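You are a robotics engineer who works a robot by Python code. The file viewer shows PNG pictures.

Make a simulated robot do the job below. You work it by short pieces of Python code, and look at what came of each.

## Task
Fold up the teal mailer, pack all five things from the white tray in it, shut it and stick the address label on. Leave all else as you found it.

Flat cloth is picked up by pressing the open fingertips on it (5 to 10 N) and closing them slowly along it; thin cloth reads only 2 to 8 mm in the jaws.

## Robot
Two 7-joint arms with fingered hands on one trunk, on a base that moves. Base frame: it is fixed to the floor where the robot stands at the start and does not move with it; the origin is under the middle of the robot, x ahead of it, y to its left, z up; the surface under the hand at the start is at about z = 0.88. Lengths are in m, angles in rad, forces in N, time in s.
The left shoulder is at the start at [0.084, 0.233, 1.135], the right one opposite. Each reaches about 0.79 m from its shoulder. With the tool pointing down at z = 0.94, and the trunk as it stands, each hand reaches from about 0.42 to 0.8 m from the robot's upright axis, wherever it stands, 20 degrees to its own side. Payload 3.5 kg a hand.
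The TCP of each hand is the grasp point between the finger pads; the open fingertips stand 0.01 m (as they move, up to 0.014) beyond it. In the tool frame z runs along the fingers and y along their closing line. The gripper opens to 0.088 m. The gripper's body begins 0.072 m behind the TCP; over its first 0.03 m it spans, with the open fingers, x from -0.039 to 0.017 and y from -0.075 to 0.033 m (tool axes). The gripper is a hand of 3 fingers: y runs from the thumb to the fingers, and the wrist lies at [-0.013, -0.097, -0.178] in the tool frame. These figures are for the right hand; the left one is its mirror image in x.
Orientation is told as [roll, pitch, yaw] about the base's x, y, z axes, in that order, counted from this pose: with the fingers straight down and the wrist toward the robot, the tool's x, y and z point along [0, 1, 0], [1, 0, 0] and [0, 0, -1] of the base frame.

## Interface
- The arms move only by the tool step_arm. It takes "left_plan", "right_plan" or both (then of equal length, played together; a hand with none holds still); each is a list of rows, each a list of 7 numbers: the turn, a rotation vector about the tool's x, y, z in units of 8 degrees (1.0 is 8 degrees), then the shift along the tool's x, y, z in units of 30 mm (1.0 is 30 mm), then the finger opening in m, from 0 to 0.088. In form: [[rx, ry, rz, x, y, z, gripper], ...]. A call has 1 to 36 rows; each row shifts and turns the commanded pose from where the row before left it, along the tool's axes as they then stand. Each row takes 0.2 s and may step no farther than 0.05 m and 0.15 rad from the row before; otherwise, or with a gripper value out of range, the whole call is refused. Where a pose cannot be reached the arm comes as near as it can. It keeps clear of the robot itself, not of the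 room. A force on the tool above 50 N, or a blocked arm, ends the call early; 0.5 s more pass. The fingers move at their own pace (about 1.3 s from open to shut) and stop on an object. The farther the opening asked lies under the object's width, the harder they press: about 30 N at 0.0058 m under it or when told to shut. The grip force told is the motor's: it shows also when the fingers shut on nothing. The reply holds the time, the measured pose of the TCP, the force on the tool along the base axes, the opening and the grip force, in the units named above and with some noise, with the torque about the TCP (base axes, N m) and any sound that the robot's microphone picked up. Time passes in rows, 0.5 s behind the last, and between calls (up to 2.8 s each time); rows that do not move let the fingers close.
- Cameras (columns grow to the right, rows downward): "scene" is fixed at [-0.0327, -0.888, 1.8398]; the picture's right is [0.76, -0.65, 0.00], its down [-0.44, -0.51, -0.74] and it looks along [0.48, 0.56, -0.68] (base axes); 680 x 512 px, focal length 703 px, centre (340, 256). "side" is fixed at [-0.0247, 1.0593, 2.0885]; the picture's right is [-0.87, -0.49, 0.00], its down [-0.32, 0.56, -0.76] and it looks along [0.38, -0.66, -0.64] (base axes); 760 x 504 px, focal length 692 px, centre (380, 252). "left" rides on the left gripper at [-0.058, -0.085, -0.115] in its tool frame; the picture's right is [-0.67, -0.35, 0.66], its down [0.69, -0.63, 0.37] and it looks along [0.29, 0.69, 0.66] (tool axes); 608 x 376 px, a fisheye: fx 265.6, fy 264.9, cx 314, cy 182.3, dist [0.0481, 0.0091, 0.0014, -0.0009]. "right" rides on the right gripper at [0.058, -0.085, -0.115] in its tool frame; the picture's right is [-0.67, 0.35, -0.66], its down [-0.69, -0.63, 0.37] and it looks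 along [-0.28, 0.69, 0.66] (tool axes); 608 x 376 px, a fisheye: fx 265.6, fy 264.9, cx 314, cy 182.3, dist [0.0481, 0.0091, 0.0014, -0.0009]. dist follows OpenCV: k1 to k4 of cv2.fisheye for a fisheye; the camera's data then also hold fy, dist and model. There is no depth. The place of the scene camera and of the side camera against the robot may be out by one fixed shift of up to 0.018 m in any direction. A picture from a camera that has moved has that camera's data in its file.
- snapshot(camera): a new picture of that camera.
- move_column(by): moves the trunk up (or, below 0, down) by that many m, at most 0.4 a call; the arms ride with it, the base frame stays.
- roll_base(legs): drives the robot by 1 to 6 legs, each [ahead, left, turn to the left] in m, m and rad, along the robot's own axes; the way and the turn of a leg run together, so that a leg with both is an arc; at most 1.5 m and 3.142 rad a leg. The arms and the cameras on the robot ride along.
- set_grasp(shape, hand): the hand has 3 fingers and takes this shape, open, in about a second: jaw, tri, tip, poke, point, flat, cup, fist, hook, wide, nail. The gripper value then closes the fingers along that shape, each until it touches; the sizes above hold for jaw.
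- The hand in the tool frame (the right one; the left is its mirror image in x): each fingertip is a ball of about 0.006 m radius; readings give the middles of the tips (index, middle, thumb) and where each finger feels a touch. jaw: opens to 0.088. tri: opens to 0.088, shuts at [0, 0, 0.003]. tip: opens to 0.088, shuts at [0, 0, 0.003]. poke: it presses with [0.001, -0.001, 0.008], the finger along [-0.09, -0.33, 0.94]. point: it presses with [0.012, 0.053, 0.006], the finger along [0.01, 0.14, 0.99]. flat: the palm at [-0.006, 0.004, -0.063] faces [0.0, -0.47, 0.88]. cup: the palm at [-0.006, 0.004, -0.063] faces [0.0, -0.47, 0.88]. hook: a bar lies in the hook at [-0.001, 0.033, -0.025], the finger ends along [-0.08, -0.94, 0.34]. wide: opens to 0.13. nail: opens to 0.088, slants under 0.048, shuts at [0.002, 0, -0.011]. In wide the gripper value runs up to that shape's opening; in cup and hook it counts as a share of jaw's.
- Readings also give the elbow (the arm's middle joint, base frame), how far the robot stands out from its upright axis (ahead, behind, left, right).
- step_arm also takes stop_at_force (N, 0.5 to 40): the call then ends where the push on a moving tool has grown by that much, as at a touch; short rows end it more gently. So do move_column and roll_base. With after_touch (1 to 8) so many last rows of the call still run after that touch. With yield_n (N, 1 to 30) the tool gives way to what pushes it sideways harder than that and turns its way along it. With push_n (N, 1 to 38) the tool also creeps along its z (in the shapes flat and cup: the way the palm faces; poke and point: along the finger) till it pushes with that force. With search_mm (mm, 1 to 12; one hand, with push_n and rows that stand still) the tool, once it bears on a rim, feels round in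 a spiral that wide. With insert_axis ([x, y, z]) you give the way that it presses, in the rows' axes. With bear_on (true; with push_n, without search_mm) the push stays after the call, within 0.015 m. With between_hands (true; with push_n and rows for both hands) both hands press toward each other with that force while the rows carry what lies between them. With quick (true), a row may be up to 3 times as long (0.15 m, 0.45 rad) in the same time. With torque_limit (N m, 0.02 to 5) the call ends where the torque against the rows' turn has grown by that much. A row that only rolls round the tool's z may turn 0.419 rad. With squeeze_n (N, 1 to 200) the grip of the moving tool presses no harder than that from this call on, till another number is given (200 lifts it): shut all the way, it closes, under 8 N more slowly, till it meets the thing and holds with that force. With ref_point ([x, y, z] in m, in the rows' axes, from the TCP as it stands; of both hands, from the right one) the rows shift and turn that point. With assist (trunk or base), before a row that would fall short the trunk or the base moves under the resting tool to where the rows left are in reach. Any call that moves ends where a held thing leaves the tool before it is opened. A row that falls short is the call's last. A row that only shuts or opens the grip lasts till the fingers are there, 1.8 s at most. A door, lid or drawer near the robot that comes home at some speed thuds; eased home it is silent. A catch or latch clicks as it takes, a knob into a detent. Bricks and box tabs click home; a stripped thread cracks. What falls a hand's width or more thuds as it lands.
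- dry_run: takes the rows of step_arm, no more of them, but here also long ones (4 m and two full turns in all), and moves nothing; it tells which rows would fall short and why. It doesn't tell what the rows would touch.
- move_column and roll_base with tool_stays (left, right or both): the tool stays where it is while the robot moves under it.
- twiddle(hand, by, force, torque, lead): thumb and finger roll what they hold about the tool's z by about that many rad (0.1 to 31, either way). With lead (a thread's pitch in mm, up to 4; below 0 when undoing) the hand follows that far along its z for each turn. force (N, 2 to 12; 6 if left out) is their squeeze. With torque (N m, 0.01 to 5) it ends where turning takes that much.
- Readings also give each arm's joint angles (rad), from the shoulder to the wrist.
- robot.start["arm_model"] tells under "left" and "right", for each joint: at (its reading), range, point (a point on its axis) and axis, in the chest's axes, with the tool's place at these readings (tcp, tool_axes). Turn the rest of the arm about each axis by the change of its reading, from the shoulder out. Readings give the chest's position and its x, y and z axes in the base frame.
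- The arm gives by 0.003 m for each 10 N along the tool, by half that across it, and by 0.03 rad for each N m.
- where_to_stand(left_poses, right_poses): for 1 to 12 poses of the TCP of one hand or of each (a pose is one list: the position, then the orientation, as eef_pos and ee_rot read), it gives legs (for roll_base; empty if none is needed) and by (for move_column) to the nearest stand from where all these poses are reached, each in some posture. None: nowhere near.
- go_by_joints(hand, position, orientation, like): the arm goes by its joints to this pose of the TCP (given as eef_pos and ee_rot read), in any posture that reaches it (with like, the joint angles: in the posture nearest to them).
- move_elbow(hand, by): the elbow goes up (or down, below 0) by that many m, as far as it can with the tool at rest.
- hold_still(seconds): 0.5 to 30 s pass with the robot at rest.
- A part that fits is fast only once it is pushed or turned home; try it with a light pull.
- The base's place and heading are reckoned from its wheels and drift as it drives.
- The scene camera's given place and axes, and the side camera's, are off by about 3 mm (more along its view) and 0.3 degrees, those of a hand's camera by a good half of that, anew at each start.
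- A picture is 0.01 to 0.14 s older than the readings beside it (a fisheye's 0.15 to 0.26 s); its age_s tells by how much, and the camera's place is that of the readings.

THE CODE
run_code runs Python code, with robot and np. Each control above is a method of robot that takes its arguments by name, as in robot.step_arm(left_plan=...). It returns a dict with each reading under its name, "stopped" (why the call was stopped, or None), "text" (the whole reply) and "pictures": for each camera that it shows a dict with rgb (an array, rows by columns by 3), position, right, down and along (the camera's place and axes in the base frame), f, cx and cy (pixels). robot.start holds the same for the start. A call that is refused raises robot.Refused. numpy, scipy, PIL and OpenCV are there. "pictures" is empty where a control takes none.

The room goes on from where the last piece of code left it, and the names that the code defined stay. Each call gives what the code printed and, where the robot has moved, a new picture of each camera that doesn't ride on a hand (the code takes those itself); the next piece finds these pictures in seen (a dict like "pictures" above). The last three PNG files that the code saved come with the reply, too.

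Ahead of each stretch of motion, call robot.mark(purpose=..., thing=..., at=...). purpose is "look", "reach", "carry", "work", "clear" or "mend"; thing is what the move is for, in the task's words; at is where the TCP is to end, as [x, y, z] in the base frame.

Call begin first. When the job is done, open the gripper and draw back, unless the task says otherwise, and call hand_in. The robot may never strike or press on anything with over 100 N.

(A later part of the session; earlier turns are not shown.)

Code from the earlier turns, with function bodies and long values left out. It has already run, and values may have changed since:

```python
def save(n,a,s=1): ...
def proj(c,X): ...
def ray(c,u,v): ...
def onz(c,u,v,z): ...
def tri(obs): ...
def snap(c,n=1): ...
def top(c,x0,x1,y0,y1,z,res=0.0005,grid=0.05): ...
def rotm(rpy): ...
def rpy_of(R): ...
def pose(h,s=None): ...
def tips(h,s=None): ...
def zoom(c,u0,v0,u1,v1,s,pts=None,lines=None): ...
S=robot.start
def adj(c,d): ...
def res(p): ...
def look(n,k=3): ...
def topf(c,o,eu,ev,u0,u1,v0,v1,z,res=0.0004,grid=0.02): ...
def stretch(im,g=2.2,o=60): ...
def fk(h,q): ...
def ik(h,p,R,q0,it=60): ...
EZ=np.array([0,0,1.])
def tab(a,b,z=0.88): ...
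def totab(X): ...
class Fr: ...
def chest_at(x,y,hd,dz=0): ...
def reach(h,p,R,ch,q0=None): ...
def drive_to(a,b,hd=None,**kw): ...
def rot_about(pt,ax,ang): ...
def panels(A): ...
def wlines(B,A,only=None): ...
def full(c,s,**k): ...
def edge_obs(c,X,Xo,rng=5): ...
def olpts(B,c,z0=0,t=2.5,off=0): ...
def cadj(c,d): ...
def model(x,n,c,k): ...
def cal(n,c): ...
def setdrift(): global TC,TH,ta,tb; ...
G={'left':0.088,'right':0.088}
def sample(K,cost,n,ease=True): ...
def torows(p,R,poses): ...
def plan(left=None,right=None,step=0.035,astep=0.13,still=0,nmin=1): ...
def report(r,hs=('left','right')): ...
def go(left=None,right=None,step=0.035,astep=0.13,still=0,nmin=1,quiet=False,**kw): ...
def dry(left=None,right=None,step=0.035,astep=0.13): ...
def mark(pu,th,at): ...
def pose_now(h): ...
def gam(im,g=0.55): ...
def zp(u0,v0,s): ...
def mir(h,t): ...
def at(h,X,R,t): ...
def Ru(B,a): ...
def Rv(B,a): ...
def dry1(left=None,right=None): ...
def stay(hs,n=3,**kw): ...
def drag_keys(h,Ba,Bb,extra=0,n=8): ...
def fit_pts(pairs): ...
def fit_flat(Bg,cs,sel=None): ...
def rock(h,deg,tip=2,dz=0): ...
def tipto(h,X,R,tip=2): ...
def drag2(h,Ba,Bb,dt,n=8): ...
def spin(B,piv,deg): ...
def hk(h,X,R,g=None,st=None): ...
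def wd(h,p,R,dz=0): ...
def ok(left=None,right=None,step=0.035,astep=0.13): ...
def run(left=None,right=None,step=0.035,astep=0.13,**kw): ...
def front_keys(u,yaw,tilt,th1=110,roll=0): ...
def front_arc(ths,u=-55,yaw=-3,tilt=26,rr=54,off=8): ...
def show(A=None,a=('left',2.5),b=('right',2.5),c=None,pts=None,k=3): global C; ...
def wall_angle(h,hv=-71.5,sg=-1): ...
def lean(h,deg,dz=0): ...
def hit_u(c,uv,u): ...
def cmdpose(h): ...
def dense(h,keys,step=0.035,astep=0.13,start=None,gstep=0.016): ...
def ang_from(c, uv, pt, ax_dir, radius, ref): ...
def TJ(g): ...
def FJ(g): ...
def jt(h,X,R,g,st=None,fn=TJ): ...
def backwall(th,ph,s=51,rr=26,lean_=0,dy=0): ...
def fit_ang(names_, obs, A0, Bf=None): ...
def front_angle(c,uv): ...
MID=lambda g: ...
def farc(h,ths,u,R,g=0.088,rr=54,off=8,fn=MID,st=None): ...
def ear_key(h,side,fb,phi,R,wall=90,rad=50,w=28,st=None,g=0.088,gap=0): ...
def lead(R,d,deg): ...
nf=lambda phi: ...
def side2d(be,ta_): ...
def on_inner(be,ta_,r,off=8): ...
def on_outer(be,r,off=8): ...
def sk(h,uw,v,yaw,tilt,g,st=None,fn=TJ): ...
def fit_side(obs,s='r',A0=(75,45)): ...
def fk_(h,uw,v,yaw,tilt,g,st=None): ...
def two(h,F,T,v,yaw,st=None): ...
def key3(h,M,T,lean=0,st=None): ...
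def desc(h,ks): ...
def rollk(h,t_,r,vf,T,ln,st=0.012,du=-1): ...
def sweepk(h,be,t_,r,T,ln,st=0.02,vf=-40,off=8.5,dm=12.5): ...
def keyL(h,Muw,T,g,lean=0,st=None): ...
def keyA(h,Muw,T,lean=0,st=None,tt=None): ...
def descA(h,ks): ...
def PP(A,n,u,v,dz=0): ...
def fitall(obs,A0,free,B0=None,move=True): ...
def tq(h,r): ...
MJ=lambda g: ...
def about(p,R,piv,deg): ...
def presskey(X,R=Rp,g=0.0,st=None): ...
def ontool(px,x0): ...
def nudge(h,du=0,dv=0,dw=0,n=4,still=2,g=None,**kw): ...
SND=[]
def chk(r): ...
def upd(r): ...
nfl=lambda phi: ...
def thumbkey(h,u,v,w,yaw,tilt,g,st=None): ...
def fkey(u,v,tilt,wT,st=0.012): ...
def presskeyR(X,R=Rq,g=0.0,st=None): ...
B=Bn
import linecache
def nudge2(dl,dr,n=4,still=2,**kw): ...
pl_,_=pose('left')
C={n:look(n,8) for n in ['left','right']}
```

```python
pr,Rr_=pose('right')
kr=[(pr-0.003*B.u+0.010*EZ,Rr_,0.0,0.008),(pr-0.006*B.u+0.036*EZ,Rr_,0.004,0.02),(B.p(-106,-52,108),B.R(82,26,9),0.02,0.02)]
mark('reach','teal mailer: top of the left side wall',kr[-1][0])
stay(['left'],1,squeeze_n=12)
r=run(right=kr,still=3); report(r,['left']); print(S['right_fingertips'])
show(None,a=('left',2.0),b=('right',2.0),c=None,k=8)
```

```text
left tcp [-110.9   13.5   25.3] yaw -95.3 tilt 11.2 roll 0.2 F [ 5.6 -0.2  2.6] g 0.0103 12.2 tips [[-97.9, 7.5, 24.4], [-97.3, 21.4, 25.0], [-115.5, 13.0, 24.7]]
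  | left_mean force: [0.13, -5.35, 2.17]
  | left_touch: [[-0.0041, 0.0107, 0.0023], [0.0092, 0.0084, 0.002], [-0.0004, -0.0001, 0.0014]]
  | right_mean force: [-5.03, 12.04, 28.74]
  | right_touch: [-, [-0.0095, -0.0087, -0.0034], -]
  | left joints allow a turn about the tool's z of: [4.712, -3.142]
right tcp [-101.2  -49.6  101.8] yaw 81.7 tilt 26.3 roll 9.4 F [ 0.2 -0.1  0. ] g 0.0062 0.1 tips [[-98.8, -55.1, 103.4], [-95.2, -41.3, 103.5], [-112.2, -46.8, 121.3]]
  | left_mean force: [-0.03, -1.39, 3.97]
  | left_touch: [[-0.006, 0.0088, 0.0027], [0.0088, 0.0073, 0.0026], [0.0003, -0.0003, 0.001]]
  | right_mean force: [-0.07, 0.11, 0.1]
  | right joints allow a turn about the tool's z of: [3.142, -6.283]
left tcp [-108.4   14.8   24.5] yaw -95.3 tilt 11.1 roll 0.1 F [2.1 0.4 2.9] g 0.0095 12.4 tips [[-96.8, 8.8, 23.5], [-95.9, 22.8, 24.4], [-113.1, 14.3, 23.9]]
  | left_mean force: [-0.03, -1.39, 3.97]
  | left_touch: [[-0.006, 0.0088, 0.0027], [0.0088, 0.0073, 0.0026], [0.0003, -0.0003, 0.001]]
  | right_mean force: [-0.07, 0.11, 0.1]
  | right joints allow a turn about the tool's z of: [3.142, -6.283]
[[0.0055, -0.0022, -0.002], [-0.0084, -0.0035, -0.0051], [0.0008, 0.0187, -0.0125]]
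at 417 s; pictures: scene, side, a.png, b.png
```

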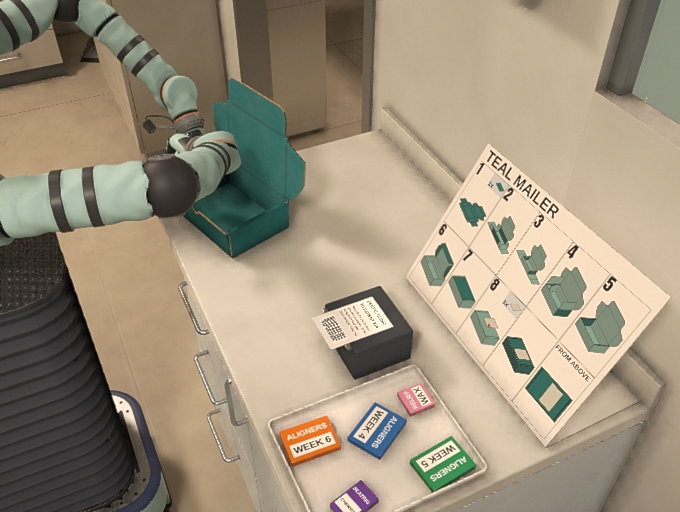

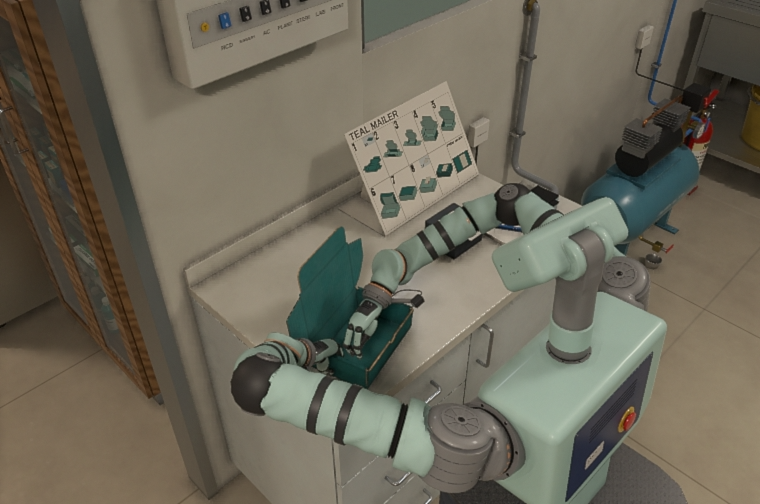

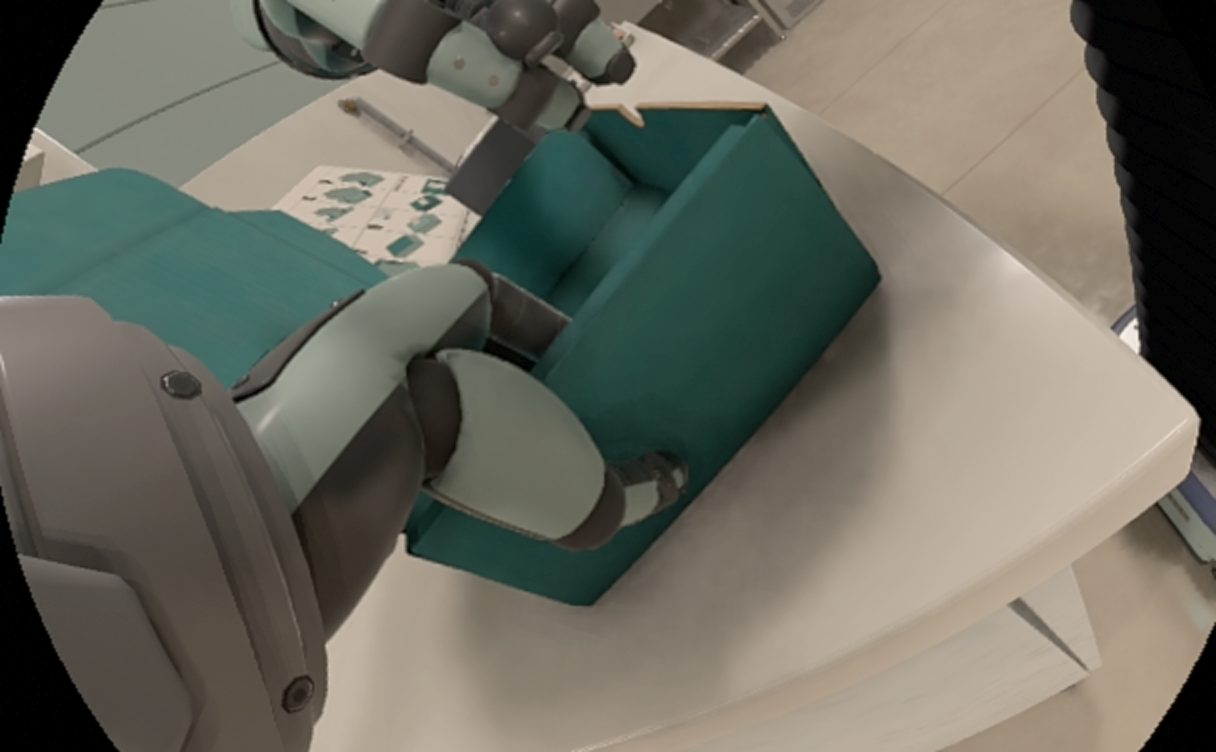

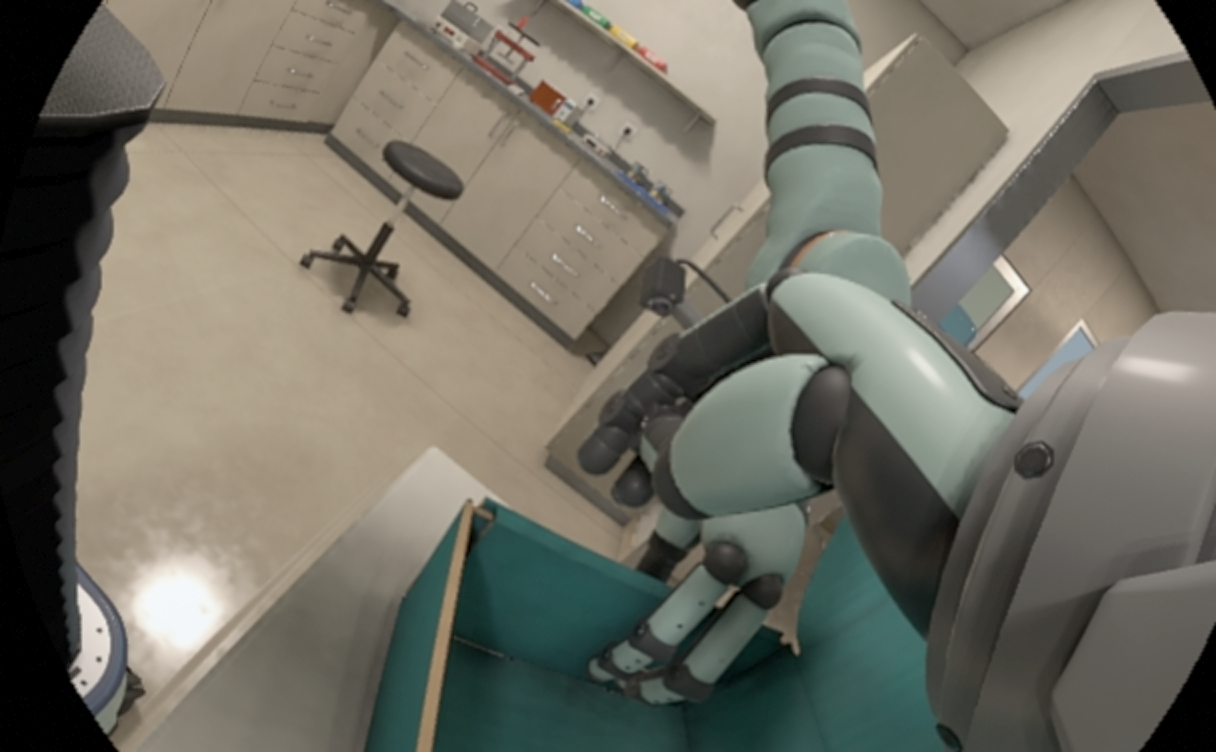

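```python
C={n:look(n,16) for n in ['left','right']}
save('a.png',gam(zoom(C['right'],218,300,298,355,16),0.55)); save('b.png',gam(zoom(C['left'],265,75,345,165,12),0.5)); save('c.png',gam(zoom(C['right'],222,240,272,285,24),0.6))
print(B.inv(np.array(C['left']['position'])),B.inv(np.array(C['right']['position'])))
```

```text
[-219.1807  -34.0251  121.7688] [  21.3583 -106.6784  174.4554]
at 424 s; pictures: a.png, b.png, c.png
```

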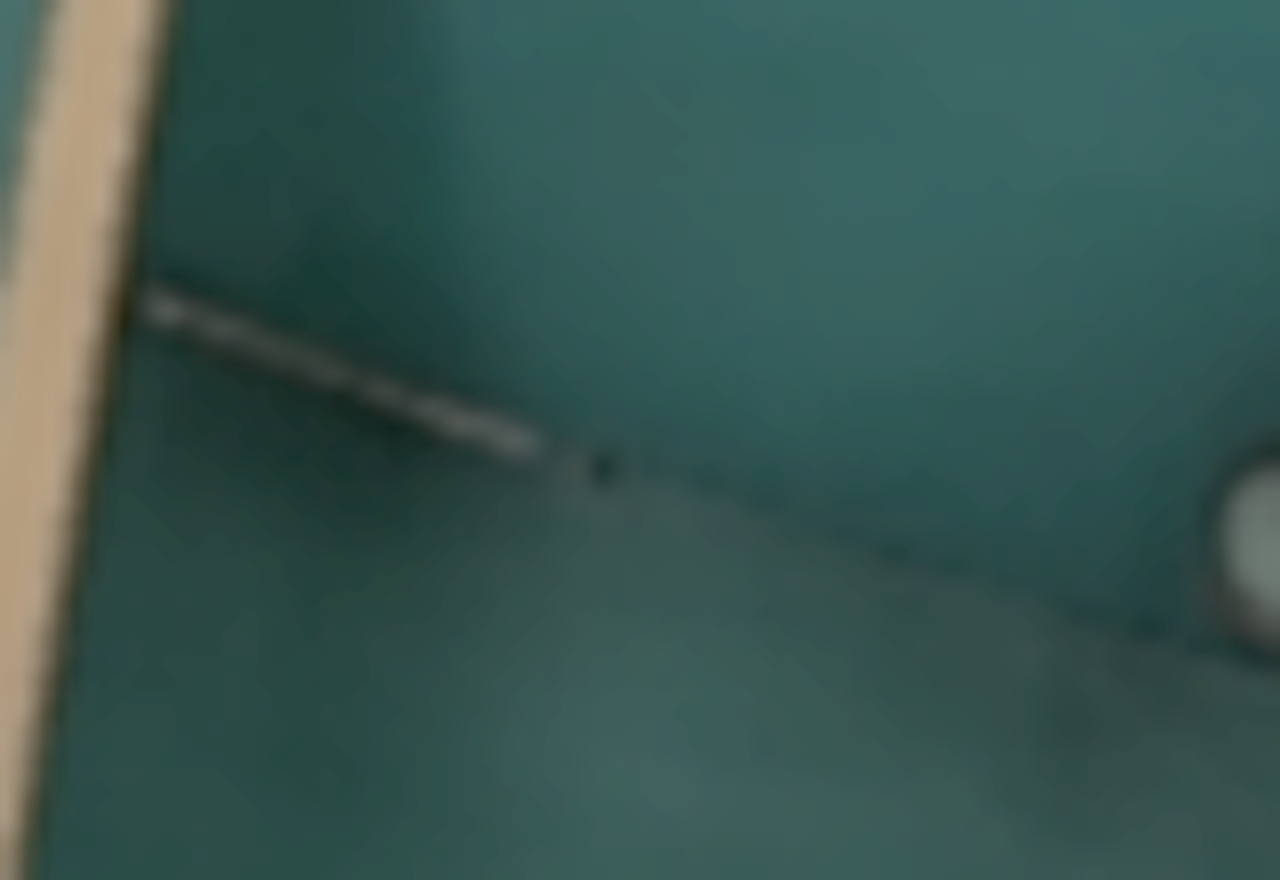

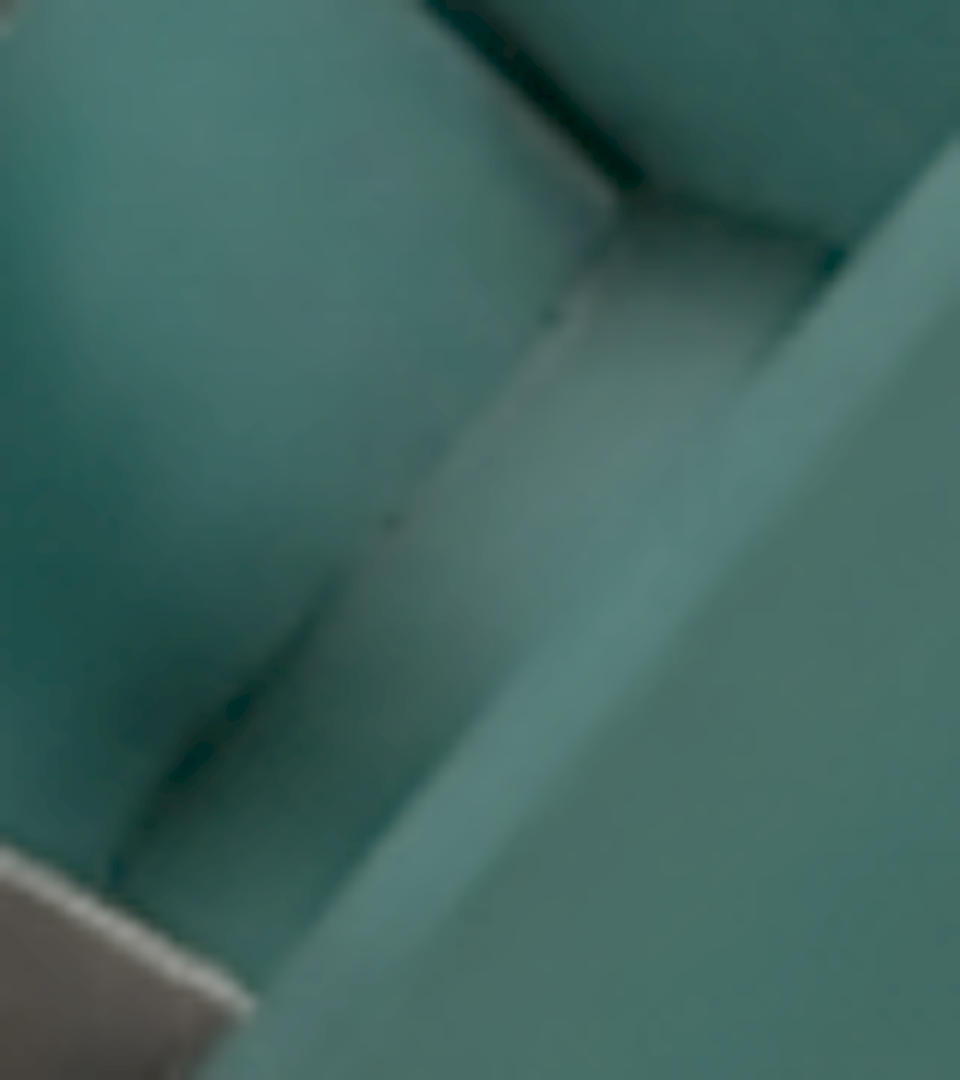

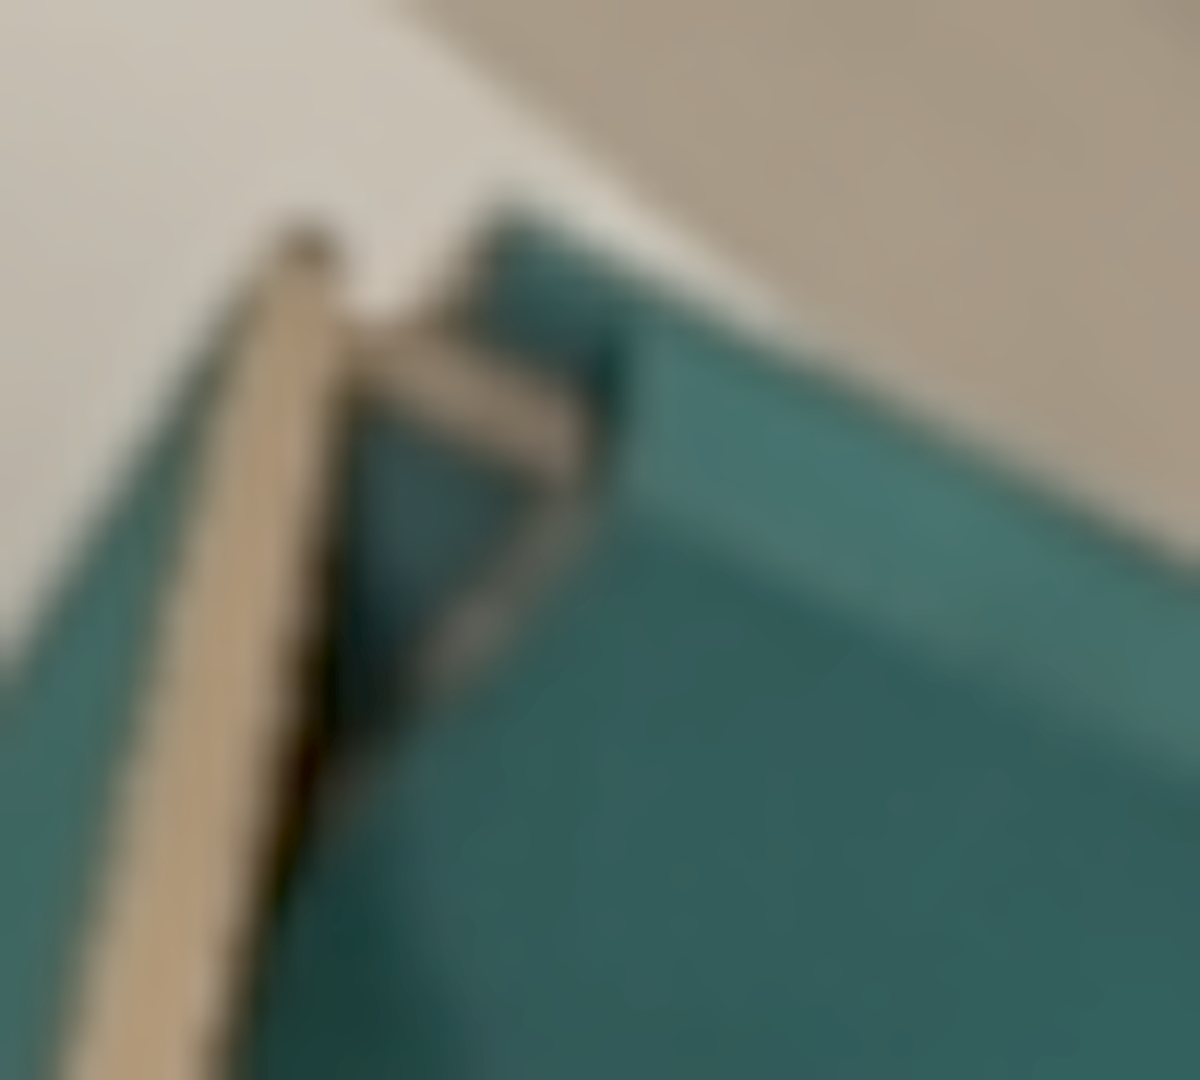

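```python
pl_,Rl_=pose('left'); mark('work','teal mailer: check that the left wall holds',pl_)
r=nudge('left',0,0,1.5,n=2,still=4,g=0.022)
C={n:look(n,10) for n in ['left','right']}
save('a.png',gam(zoom(C['right'],218,300,298,355,16),0.55)); save('b.png',gam(zoom(C['right'],200,230,420,376,6),0.6)); save('c.png',gam(zoom(C['right'],222,240,272,285,24),0.6))
```

```text
left tcp [-110.4   13.7   23. ] yaw -95.4 tilt 11.0 roll 0.1 F [-0.3  0.1  0.6] g 0.0223 0.1 tips [[-94.2, 7.7, 23.5], [-92.5, 21.9, 23.1], [-127.2, 14.7, 18.6]]
right tcp [-103.   -49.2  101.8] yaw 81.7 tilt 26.3 roll 9.5 F [ 0.4 -0.4  0.2] g 0.0059 0.1 tips [[-101.9, -54.5, 103.0], [-97.0, -40.9, 103.5], [-113.9, -46.4, 121.3]]
  | left_mean force: [0.0, -0.05, 0.06]
  | right_mean force: [-0.04, -0.16, 0.3]
  | left joints allow a turn about the tool's z of: [2.967, -1.745]
(array([0. , 0. , 0.1]), array([ 0.05,  0.  , -0.02])) (array([ 0.2, -0. ,  0.3]), array([ 0.02,  0.01, -0.03]))
at 430 s; pictures: scene, side, a.png, b.png, c.png
```

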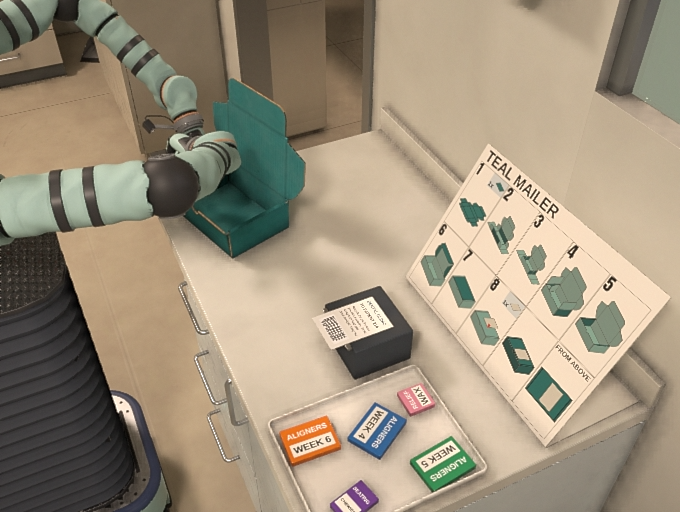

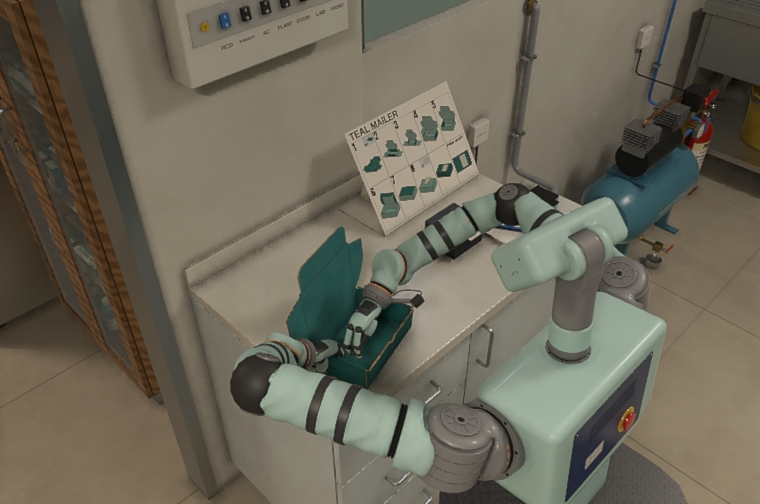

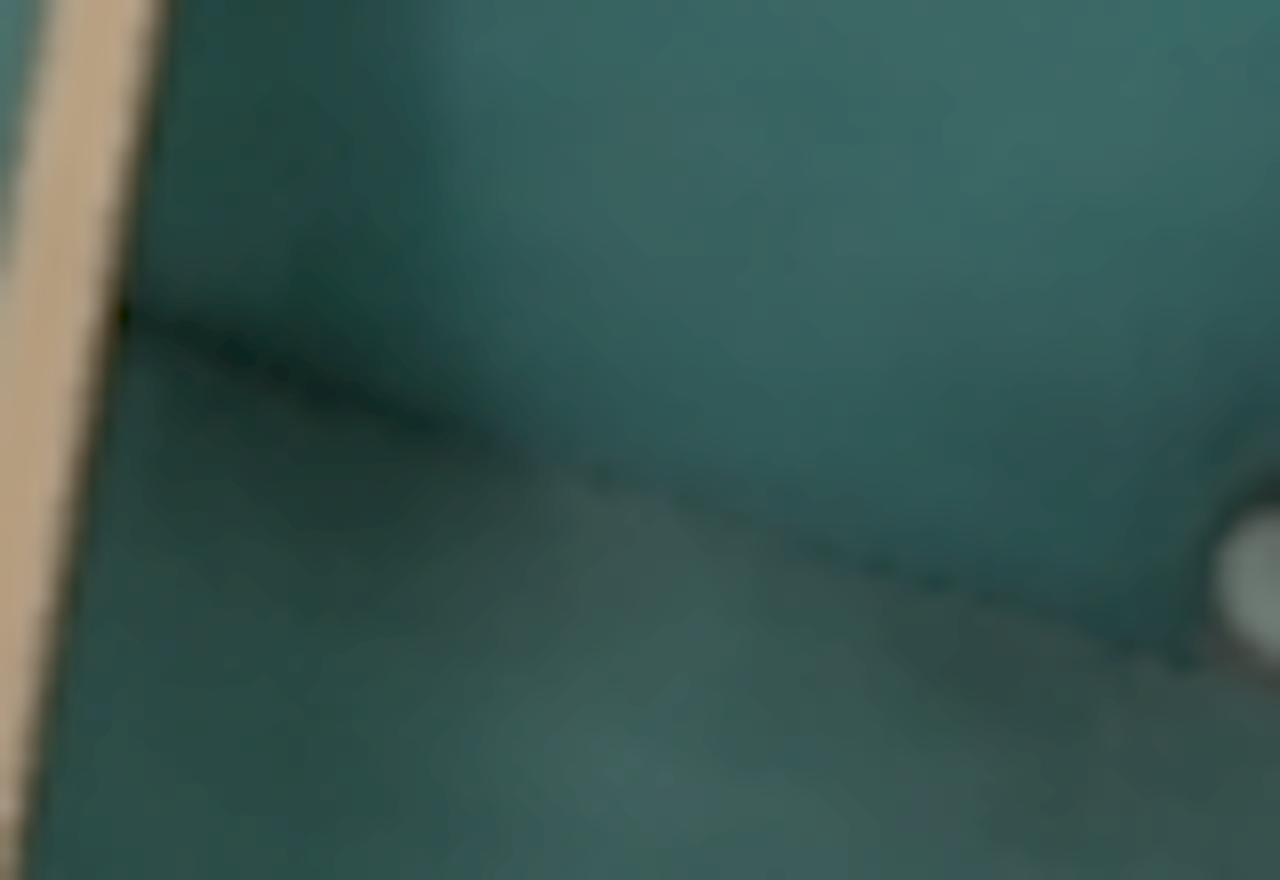

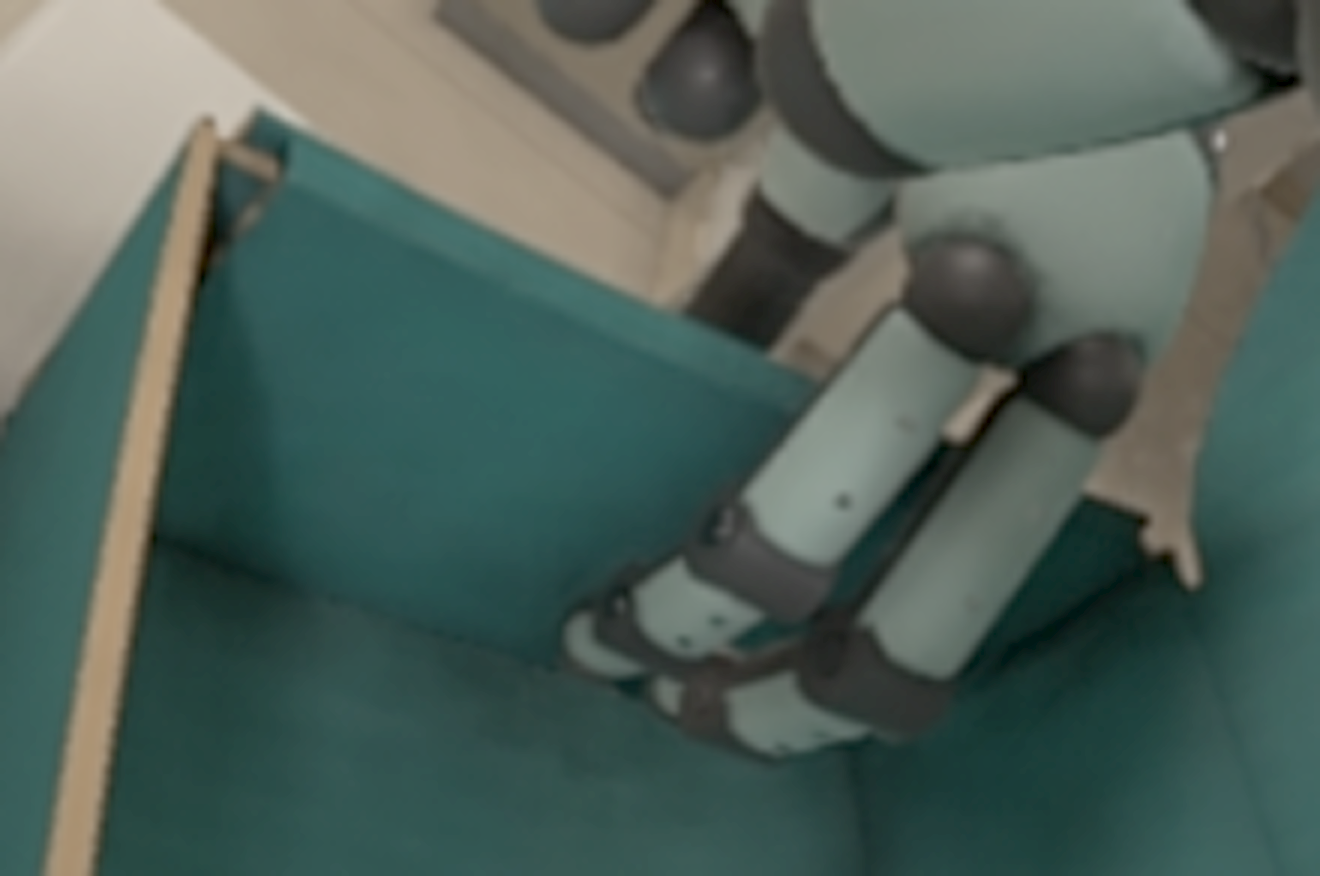

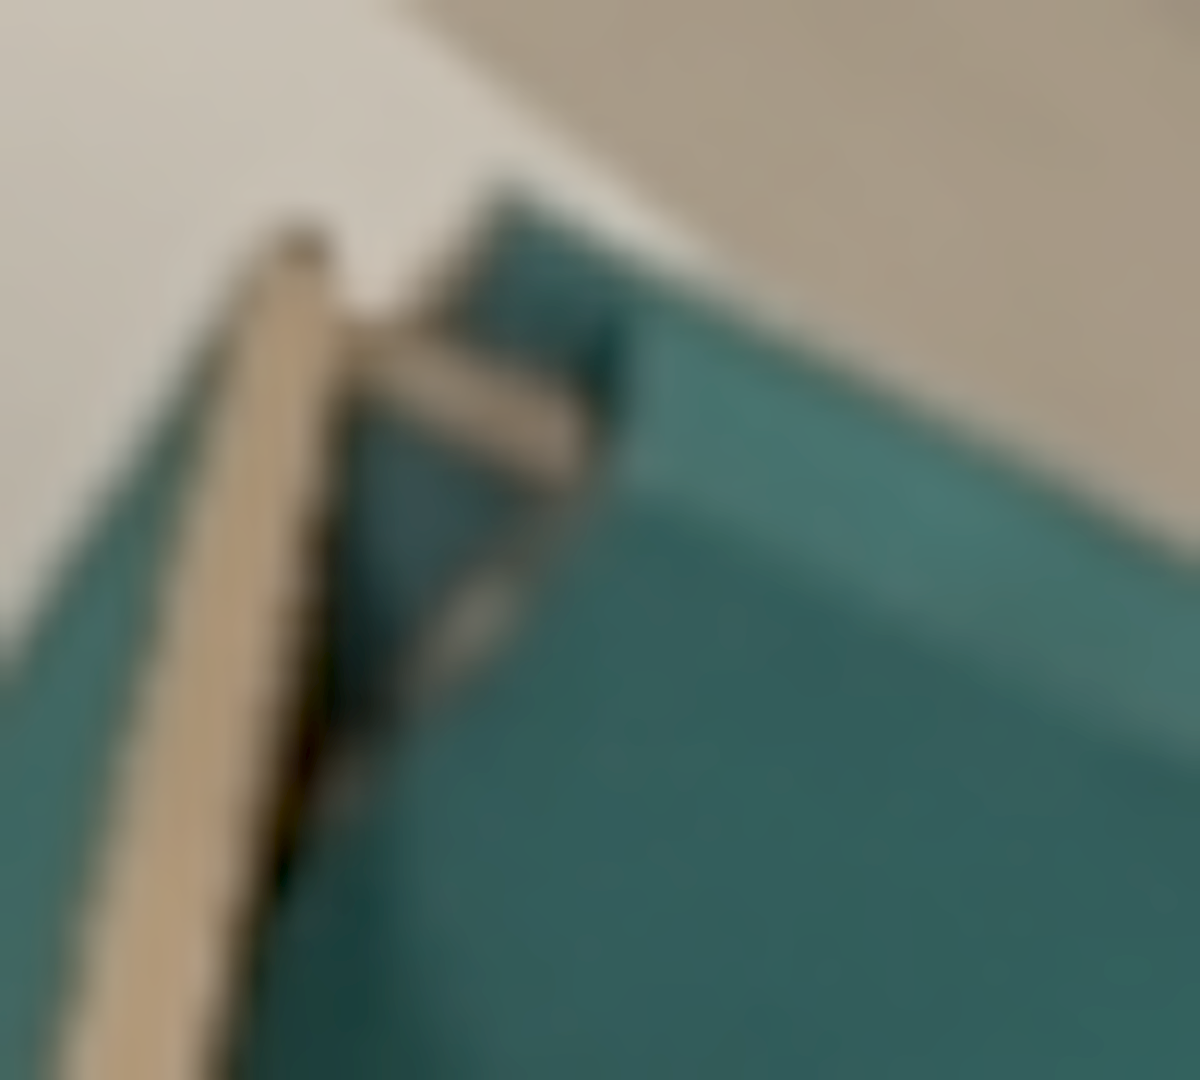

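```python
import re
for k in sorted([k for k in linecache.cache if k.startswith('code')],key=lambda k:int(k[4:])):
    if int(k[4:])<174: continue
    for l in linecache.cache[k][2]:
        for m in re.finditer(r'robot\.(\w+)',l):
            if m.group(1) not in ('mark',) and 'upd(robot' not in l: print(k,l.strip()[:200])
s=robot.snapshot(camera='left'); print({k:v for k,v in s.items() if k!='pictures'})
print(SND)
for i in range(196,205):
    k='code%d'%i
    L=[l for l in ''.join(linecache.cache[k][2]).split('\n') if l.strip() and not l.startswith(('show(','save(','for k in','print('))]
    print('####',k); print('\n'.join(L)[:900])
```

```text
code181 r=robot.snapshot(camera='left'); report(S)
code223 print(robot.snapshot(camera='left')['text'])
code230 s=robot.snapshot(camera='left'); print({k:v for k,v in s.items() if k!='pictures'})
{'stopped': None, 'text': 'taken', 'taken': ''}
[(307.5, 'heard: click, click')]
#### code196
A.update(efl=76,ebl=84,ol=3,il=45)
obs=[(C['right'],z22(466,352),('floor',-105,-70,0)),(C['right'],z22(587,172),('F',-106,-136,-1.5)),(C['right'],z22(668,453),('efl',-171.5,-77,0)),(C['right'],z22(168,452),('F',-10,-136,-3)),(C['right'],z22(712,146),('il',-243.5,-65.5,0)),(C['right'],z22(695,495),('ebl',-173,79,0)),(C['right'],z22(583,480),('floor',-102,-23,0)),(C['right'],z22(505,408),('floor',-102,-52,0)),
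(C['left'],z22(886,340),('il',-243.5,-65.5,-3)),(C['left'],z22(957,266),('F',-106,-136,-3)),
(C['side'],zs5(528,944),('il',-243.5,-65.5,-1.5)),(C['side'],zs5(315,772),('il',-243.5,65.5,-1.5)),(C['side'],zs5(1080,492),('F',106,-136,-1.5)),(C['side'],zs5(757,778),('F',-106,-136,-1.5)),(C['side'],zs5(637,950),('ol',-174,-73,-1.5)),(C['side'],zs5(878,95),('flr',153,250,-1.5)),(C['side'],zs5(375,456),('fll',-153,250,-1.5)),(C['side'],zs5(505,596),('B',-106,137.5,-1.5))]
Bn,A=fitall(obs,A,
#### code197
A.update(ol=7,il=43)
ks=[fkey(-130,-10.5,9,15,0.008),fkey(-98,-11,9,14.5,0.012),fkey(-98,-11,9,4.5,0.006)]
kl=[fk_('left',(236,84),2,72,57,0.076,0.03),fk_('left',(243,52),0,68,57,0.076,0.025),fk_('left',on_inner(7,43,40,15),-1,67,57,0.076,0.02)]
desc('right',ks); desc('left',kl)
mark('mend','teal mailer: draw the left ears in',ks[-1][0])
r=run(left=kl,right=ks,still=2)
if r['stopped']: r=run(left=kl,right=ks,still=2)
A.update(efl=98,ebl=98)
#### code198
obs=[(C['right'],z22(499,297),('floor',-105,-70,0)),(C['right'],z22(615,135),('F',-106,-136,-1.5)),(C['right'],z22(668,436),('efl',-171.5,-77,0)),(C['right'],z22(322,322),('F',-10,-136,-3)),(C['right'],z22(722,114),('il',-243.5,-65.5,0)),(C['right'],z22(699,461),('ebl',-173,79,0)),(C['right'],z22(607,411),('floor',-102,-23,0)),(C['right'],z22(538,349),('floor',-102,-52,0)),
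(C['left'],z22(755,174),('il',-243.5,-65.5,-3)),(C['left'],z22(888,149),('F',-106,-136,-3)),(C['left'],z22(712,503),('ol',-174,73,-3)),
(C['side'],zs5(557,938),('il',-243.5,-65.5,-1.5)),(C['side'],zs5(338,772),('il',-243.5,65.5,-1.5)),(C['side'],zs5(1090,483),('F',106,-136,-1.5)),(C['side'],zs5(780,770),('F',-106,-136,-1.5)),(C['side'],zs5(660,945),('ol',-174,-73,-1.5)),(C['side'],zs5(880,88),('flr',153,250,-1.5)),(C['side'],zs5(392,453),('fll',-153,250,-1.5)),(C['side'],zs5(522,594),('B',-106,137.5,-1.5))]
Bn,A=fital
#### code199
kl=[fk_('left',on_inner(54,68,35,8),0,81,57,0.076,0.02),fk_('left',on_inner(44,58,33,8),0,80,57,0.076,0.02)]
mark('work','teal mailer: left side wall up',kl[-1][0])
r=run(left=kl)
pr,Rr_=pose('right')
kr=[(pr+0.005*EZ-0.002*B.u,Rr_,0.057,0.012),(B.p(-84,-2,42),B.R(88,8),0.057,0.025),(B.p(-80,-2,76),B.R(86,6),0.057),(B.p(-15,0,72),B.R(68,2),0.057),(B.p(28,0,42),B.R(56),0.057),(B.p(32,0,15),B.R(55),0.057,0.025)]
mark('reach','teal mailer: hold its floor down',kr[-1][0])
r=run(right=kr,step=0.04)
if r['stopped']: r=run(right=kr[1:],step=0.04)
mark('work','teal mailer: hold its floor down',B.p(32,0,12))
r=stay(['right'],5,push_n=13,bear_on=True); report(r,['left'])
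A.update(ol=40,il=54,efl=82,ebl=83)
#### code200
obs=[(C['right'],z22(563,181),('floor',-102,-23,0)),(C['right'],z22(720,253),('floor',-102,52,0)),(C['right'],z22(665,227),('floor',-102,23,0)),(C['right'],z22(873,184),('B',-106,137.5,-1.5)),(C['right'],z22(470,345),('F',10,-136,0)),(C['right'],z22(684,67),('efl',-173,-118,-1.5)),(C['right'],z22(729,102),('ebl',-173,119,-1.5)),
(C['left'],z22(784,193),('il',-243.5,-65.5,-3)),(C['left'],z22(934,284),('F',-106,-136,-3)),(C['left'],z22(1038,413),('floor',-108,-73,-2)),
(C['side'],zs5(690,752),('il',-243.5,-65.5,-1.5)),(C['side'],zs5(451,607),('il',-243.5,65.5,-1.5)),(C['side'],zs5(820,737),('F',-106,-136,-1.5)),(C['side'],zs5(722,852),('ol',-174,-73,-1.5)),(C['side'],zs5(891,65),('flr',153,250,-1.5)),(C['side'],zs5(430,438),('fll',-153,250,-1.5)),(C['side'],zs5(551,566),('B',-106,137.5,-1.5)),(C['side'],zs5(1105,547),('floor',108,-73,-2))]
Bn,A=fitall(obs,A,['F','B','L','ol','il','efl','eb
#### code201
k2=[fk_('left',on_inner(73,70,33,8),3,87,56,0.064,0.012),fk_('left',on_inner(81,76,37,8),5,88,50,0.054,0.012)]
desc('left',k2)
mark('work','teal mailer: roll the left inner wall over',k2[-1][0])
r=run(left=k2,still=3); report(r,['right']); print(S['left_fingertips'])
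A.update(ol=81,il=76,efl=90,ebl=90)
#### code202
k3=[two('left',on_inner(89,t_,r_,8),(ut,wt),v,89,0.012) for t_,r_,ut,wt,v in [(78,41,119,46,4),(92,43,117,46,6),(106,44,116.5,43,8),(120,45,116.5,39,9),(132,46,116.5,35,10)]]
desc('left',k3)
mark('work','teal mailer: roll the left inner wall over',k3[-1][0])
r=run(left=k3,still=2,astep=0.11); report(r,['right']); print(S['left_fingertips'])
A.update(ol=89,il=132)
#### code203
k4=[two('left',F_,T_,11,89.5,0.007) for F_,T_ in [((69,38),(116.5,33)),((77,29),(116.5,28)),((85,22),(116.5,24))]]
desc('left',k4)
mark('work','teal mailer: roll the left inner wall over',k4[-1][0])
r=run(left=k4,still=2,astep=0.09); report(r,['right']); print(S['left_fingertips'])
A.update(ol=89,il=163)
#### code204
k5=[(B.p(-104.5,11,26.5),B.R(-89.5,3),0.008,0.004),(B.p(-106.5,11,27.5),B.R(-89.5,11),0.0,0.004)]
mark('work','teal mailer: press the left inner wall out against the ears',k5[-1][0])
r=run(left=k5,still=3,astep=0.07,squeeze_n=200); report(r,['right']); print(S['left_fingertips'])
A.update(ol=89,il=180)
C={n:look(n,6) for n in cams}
at 432 s; pictures: none, as the robot has not moved
```

```python
pr,_=pose('right'); mark('reach','teal mailer: top of the left side wall',pr)
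r=upd(robot.set_grasp(shape='poke',hand='right')); report(r,['right']); print(S['right_fingertips'],S['right_grip_width'])
C={n:look(n,10) for n in ['left','right']}
tp=list(tips('right'))
save('a.png',gam(zoom(C['left'],230,0,460,200,5.5,pts=tp),0.6)); save('b.png',gam(zoom(C['right'],200,180,420,376,5.5,pts=tp),0.6))
```

```text
right tcp [-103.   -49.3  101.8] yaw 81.7 tilt 26.3 roll 9.5 F [ 0.2 -0.8 -0.3] g 0.0 0.0 tips [[-110.0, -50.9, 101.0], [-83.2, -38.3, 131.5], [-91.2, -55.1, 132.5]]
[[0.0019, 0.0057, 0.0041], [-0.0078, -0.0029, -0.0364], [0.0094, 0.0024, -0.0319]] 0.0
at 434 s; pictures: scene, side, a.png, b.png
```

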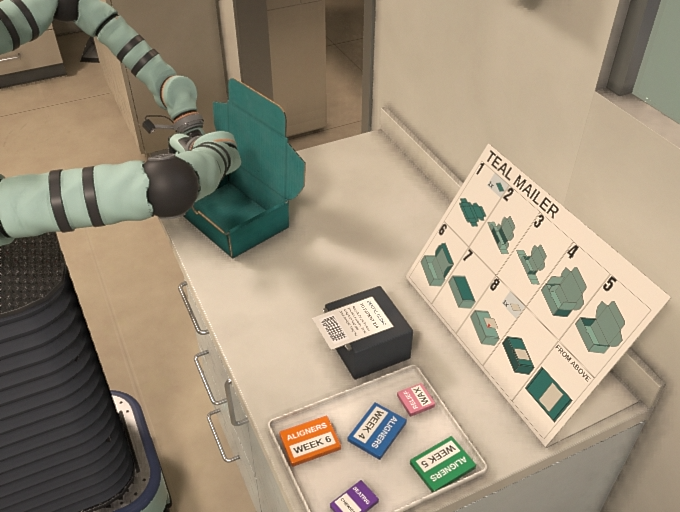

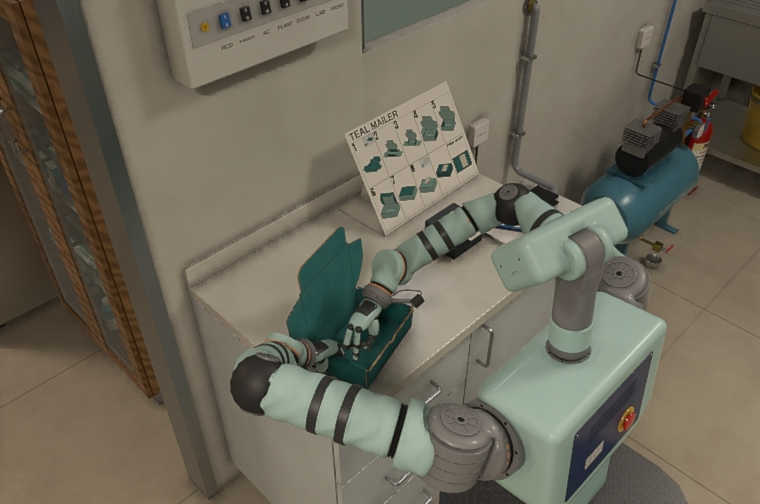

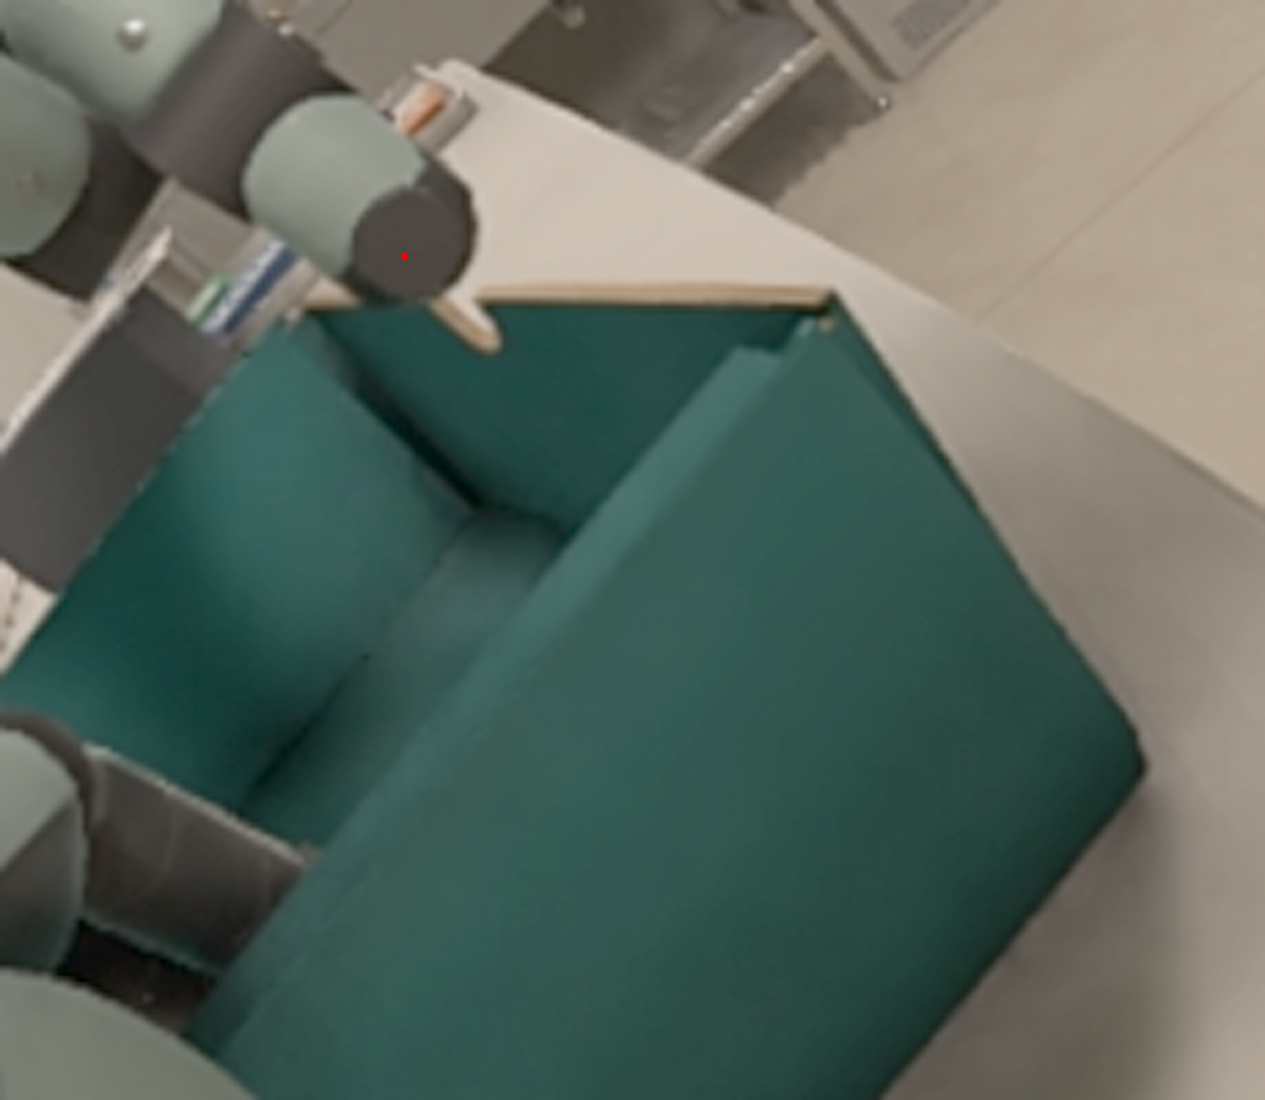

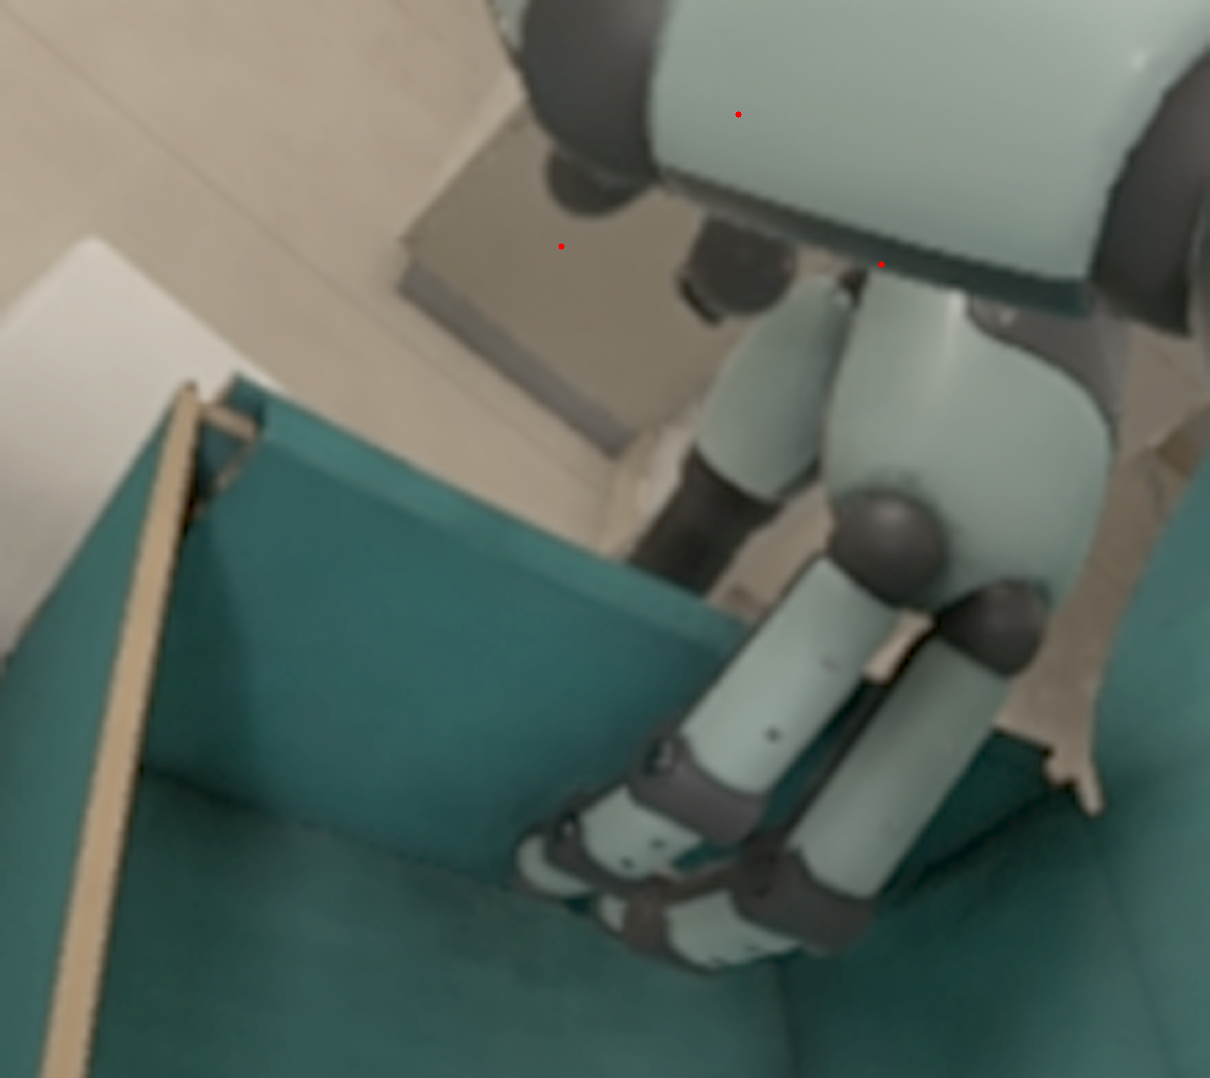

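```python
r=upd(robot.hold_still(seconds=0.5)); report(r); print(S['right_fingertips'],S['right_grip_width'],G)
C={n:look(n,10) for n in ['right','left']}
tp=list(tips('right'))
save('a.png',gam(zoom(C['left'],230,0,460,200,5.5,pts=tp),0.6)); save('b.png',gam(zoom(C['right'],200,150,420,346,5.5,pts=tp),0.6))
```

```text
left tcp [-110.4   13.7   23. ] yaw -95.4 tilt 11.1 roll 0.1 F [-0.1  0.1 -0.9] g 0.0223 0.1 tips [[-94.2, 7.7, 23.5], [-92.5, 21.9, 23.1], [-127.2, 14.7, 18.6]]
right tcp [-103.   -49.2  101.8] yaw 81.7 tilt 26.3 roll 9.5 F [0.9 0.8 0.3] g 0.0 0.0 tips [[-104.9, -51.9, 100.4], [-81.9, -38.6, 133.9], [-86.2, -52.0, 131.7]]
  | left_mean force: [0.07, 0.03, -0.08]
  | right_mean force: [0.03, 0.0, 0.21]
[[0.0025, 0.0007, 0.0024], [-0.0072, -0.0031, -0.0391], [0.006, -0.002, -0.0338]] 0.0 {'left': 0.022, 'right': 0.02}
at 434 s; pictures: scene, side, a.png, b.png
```

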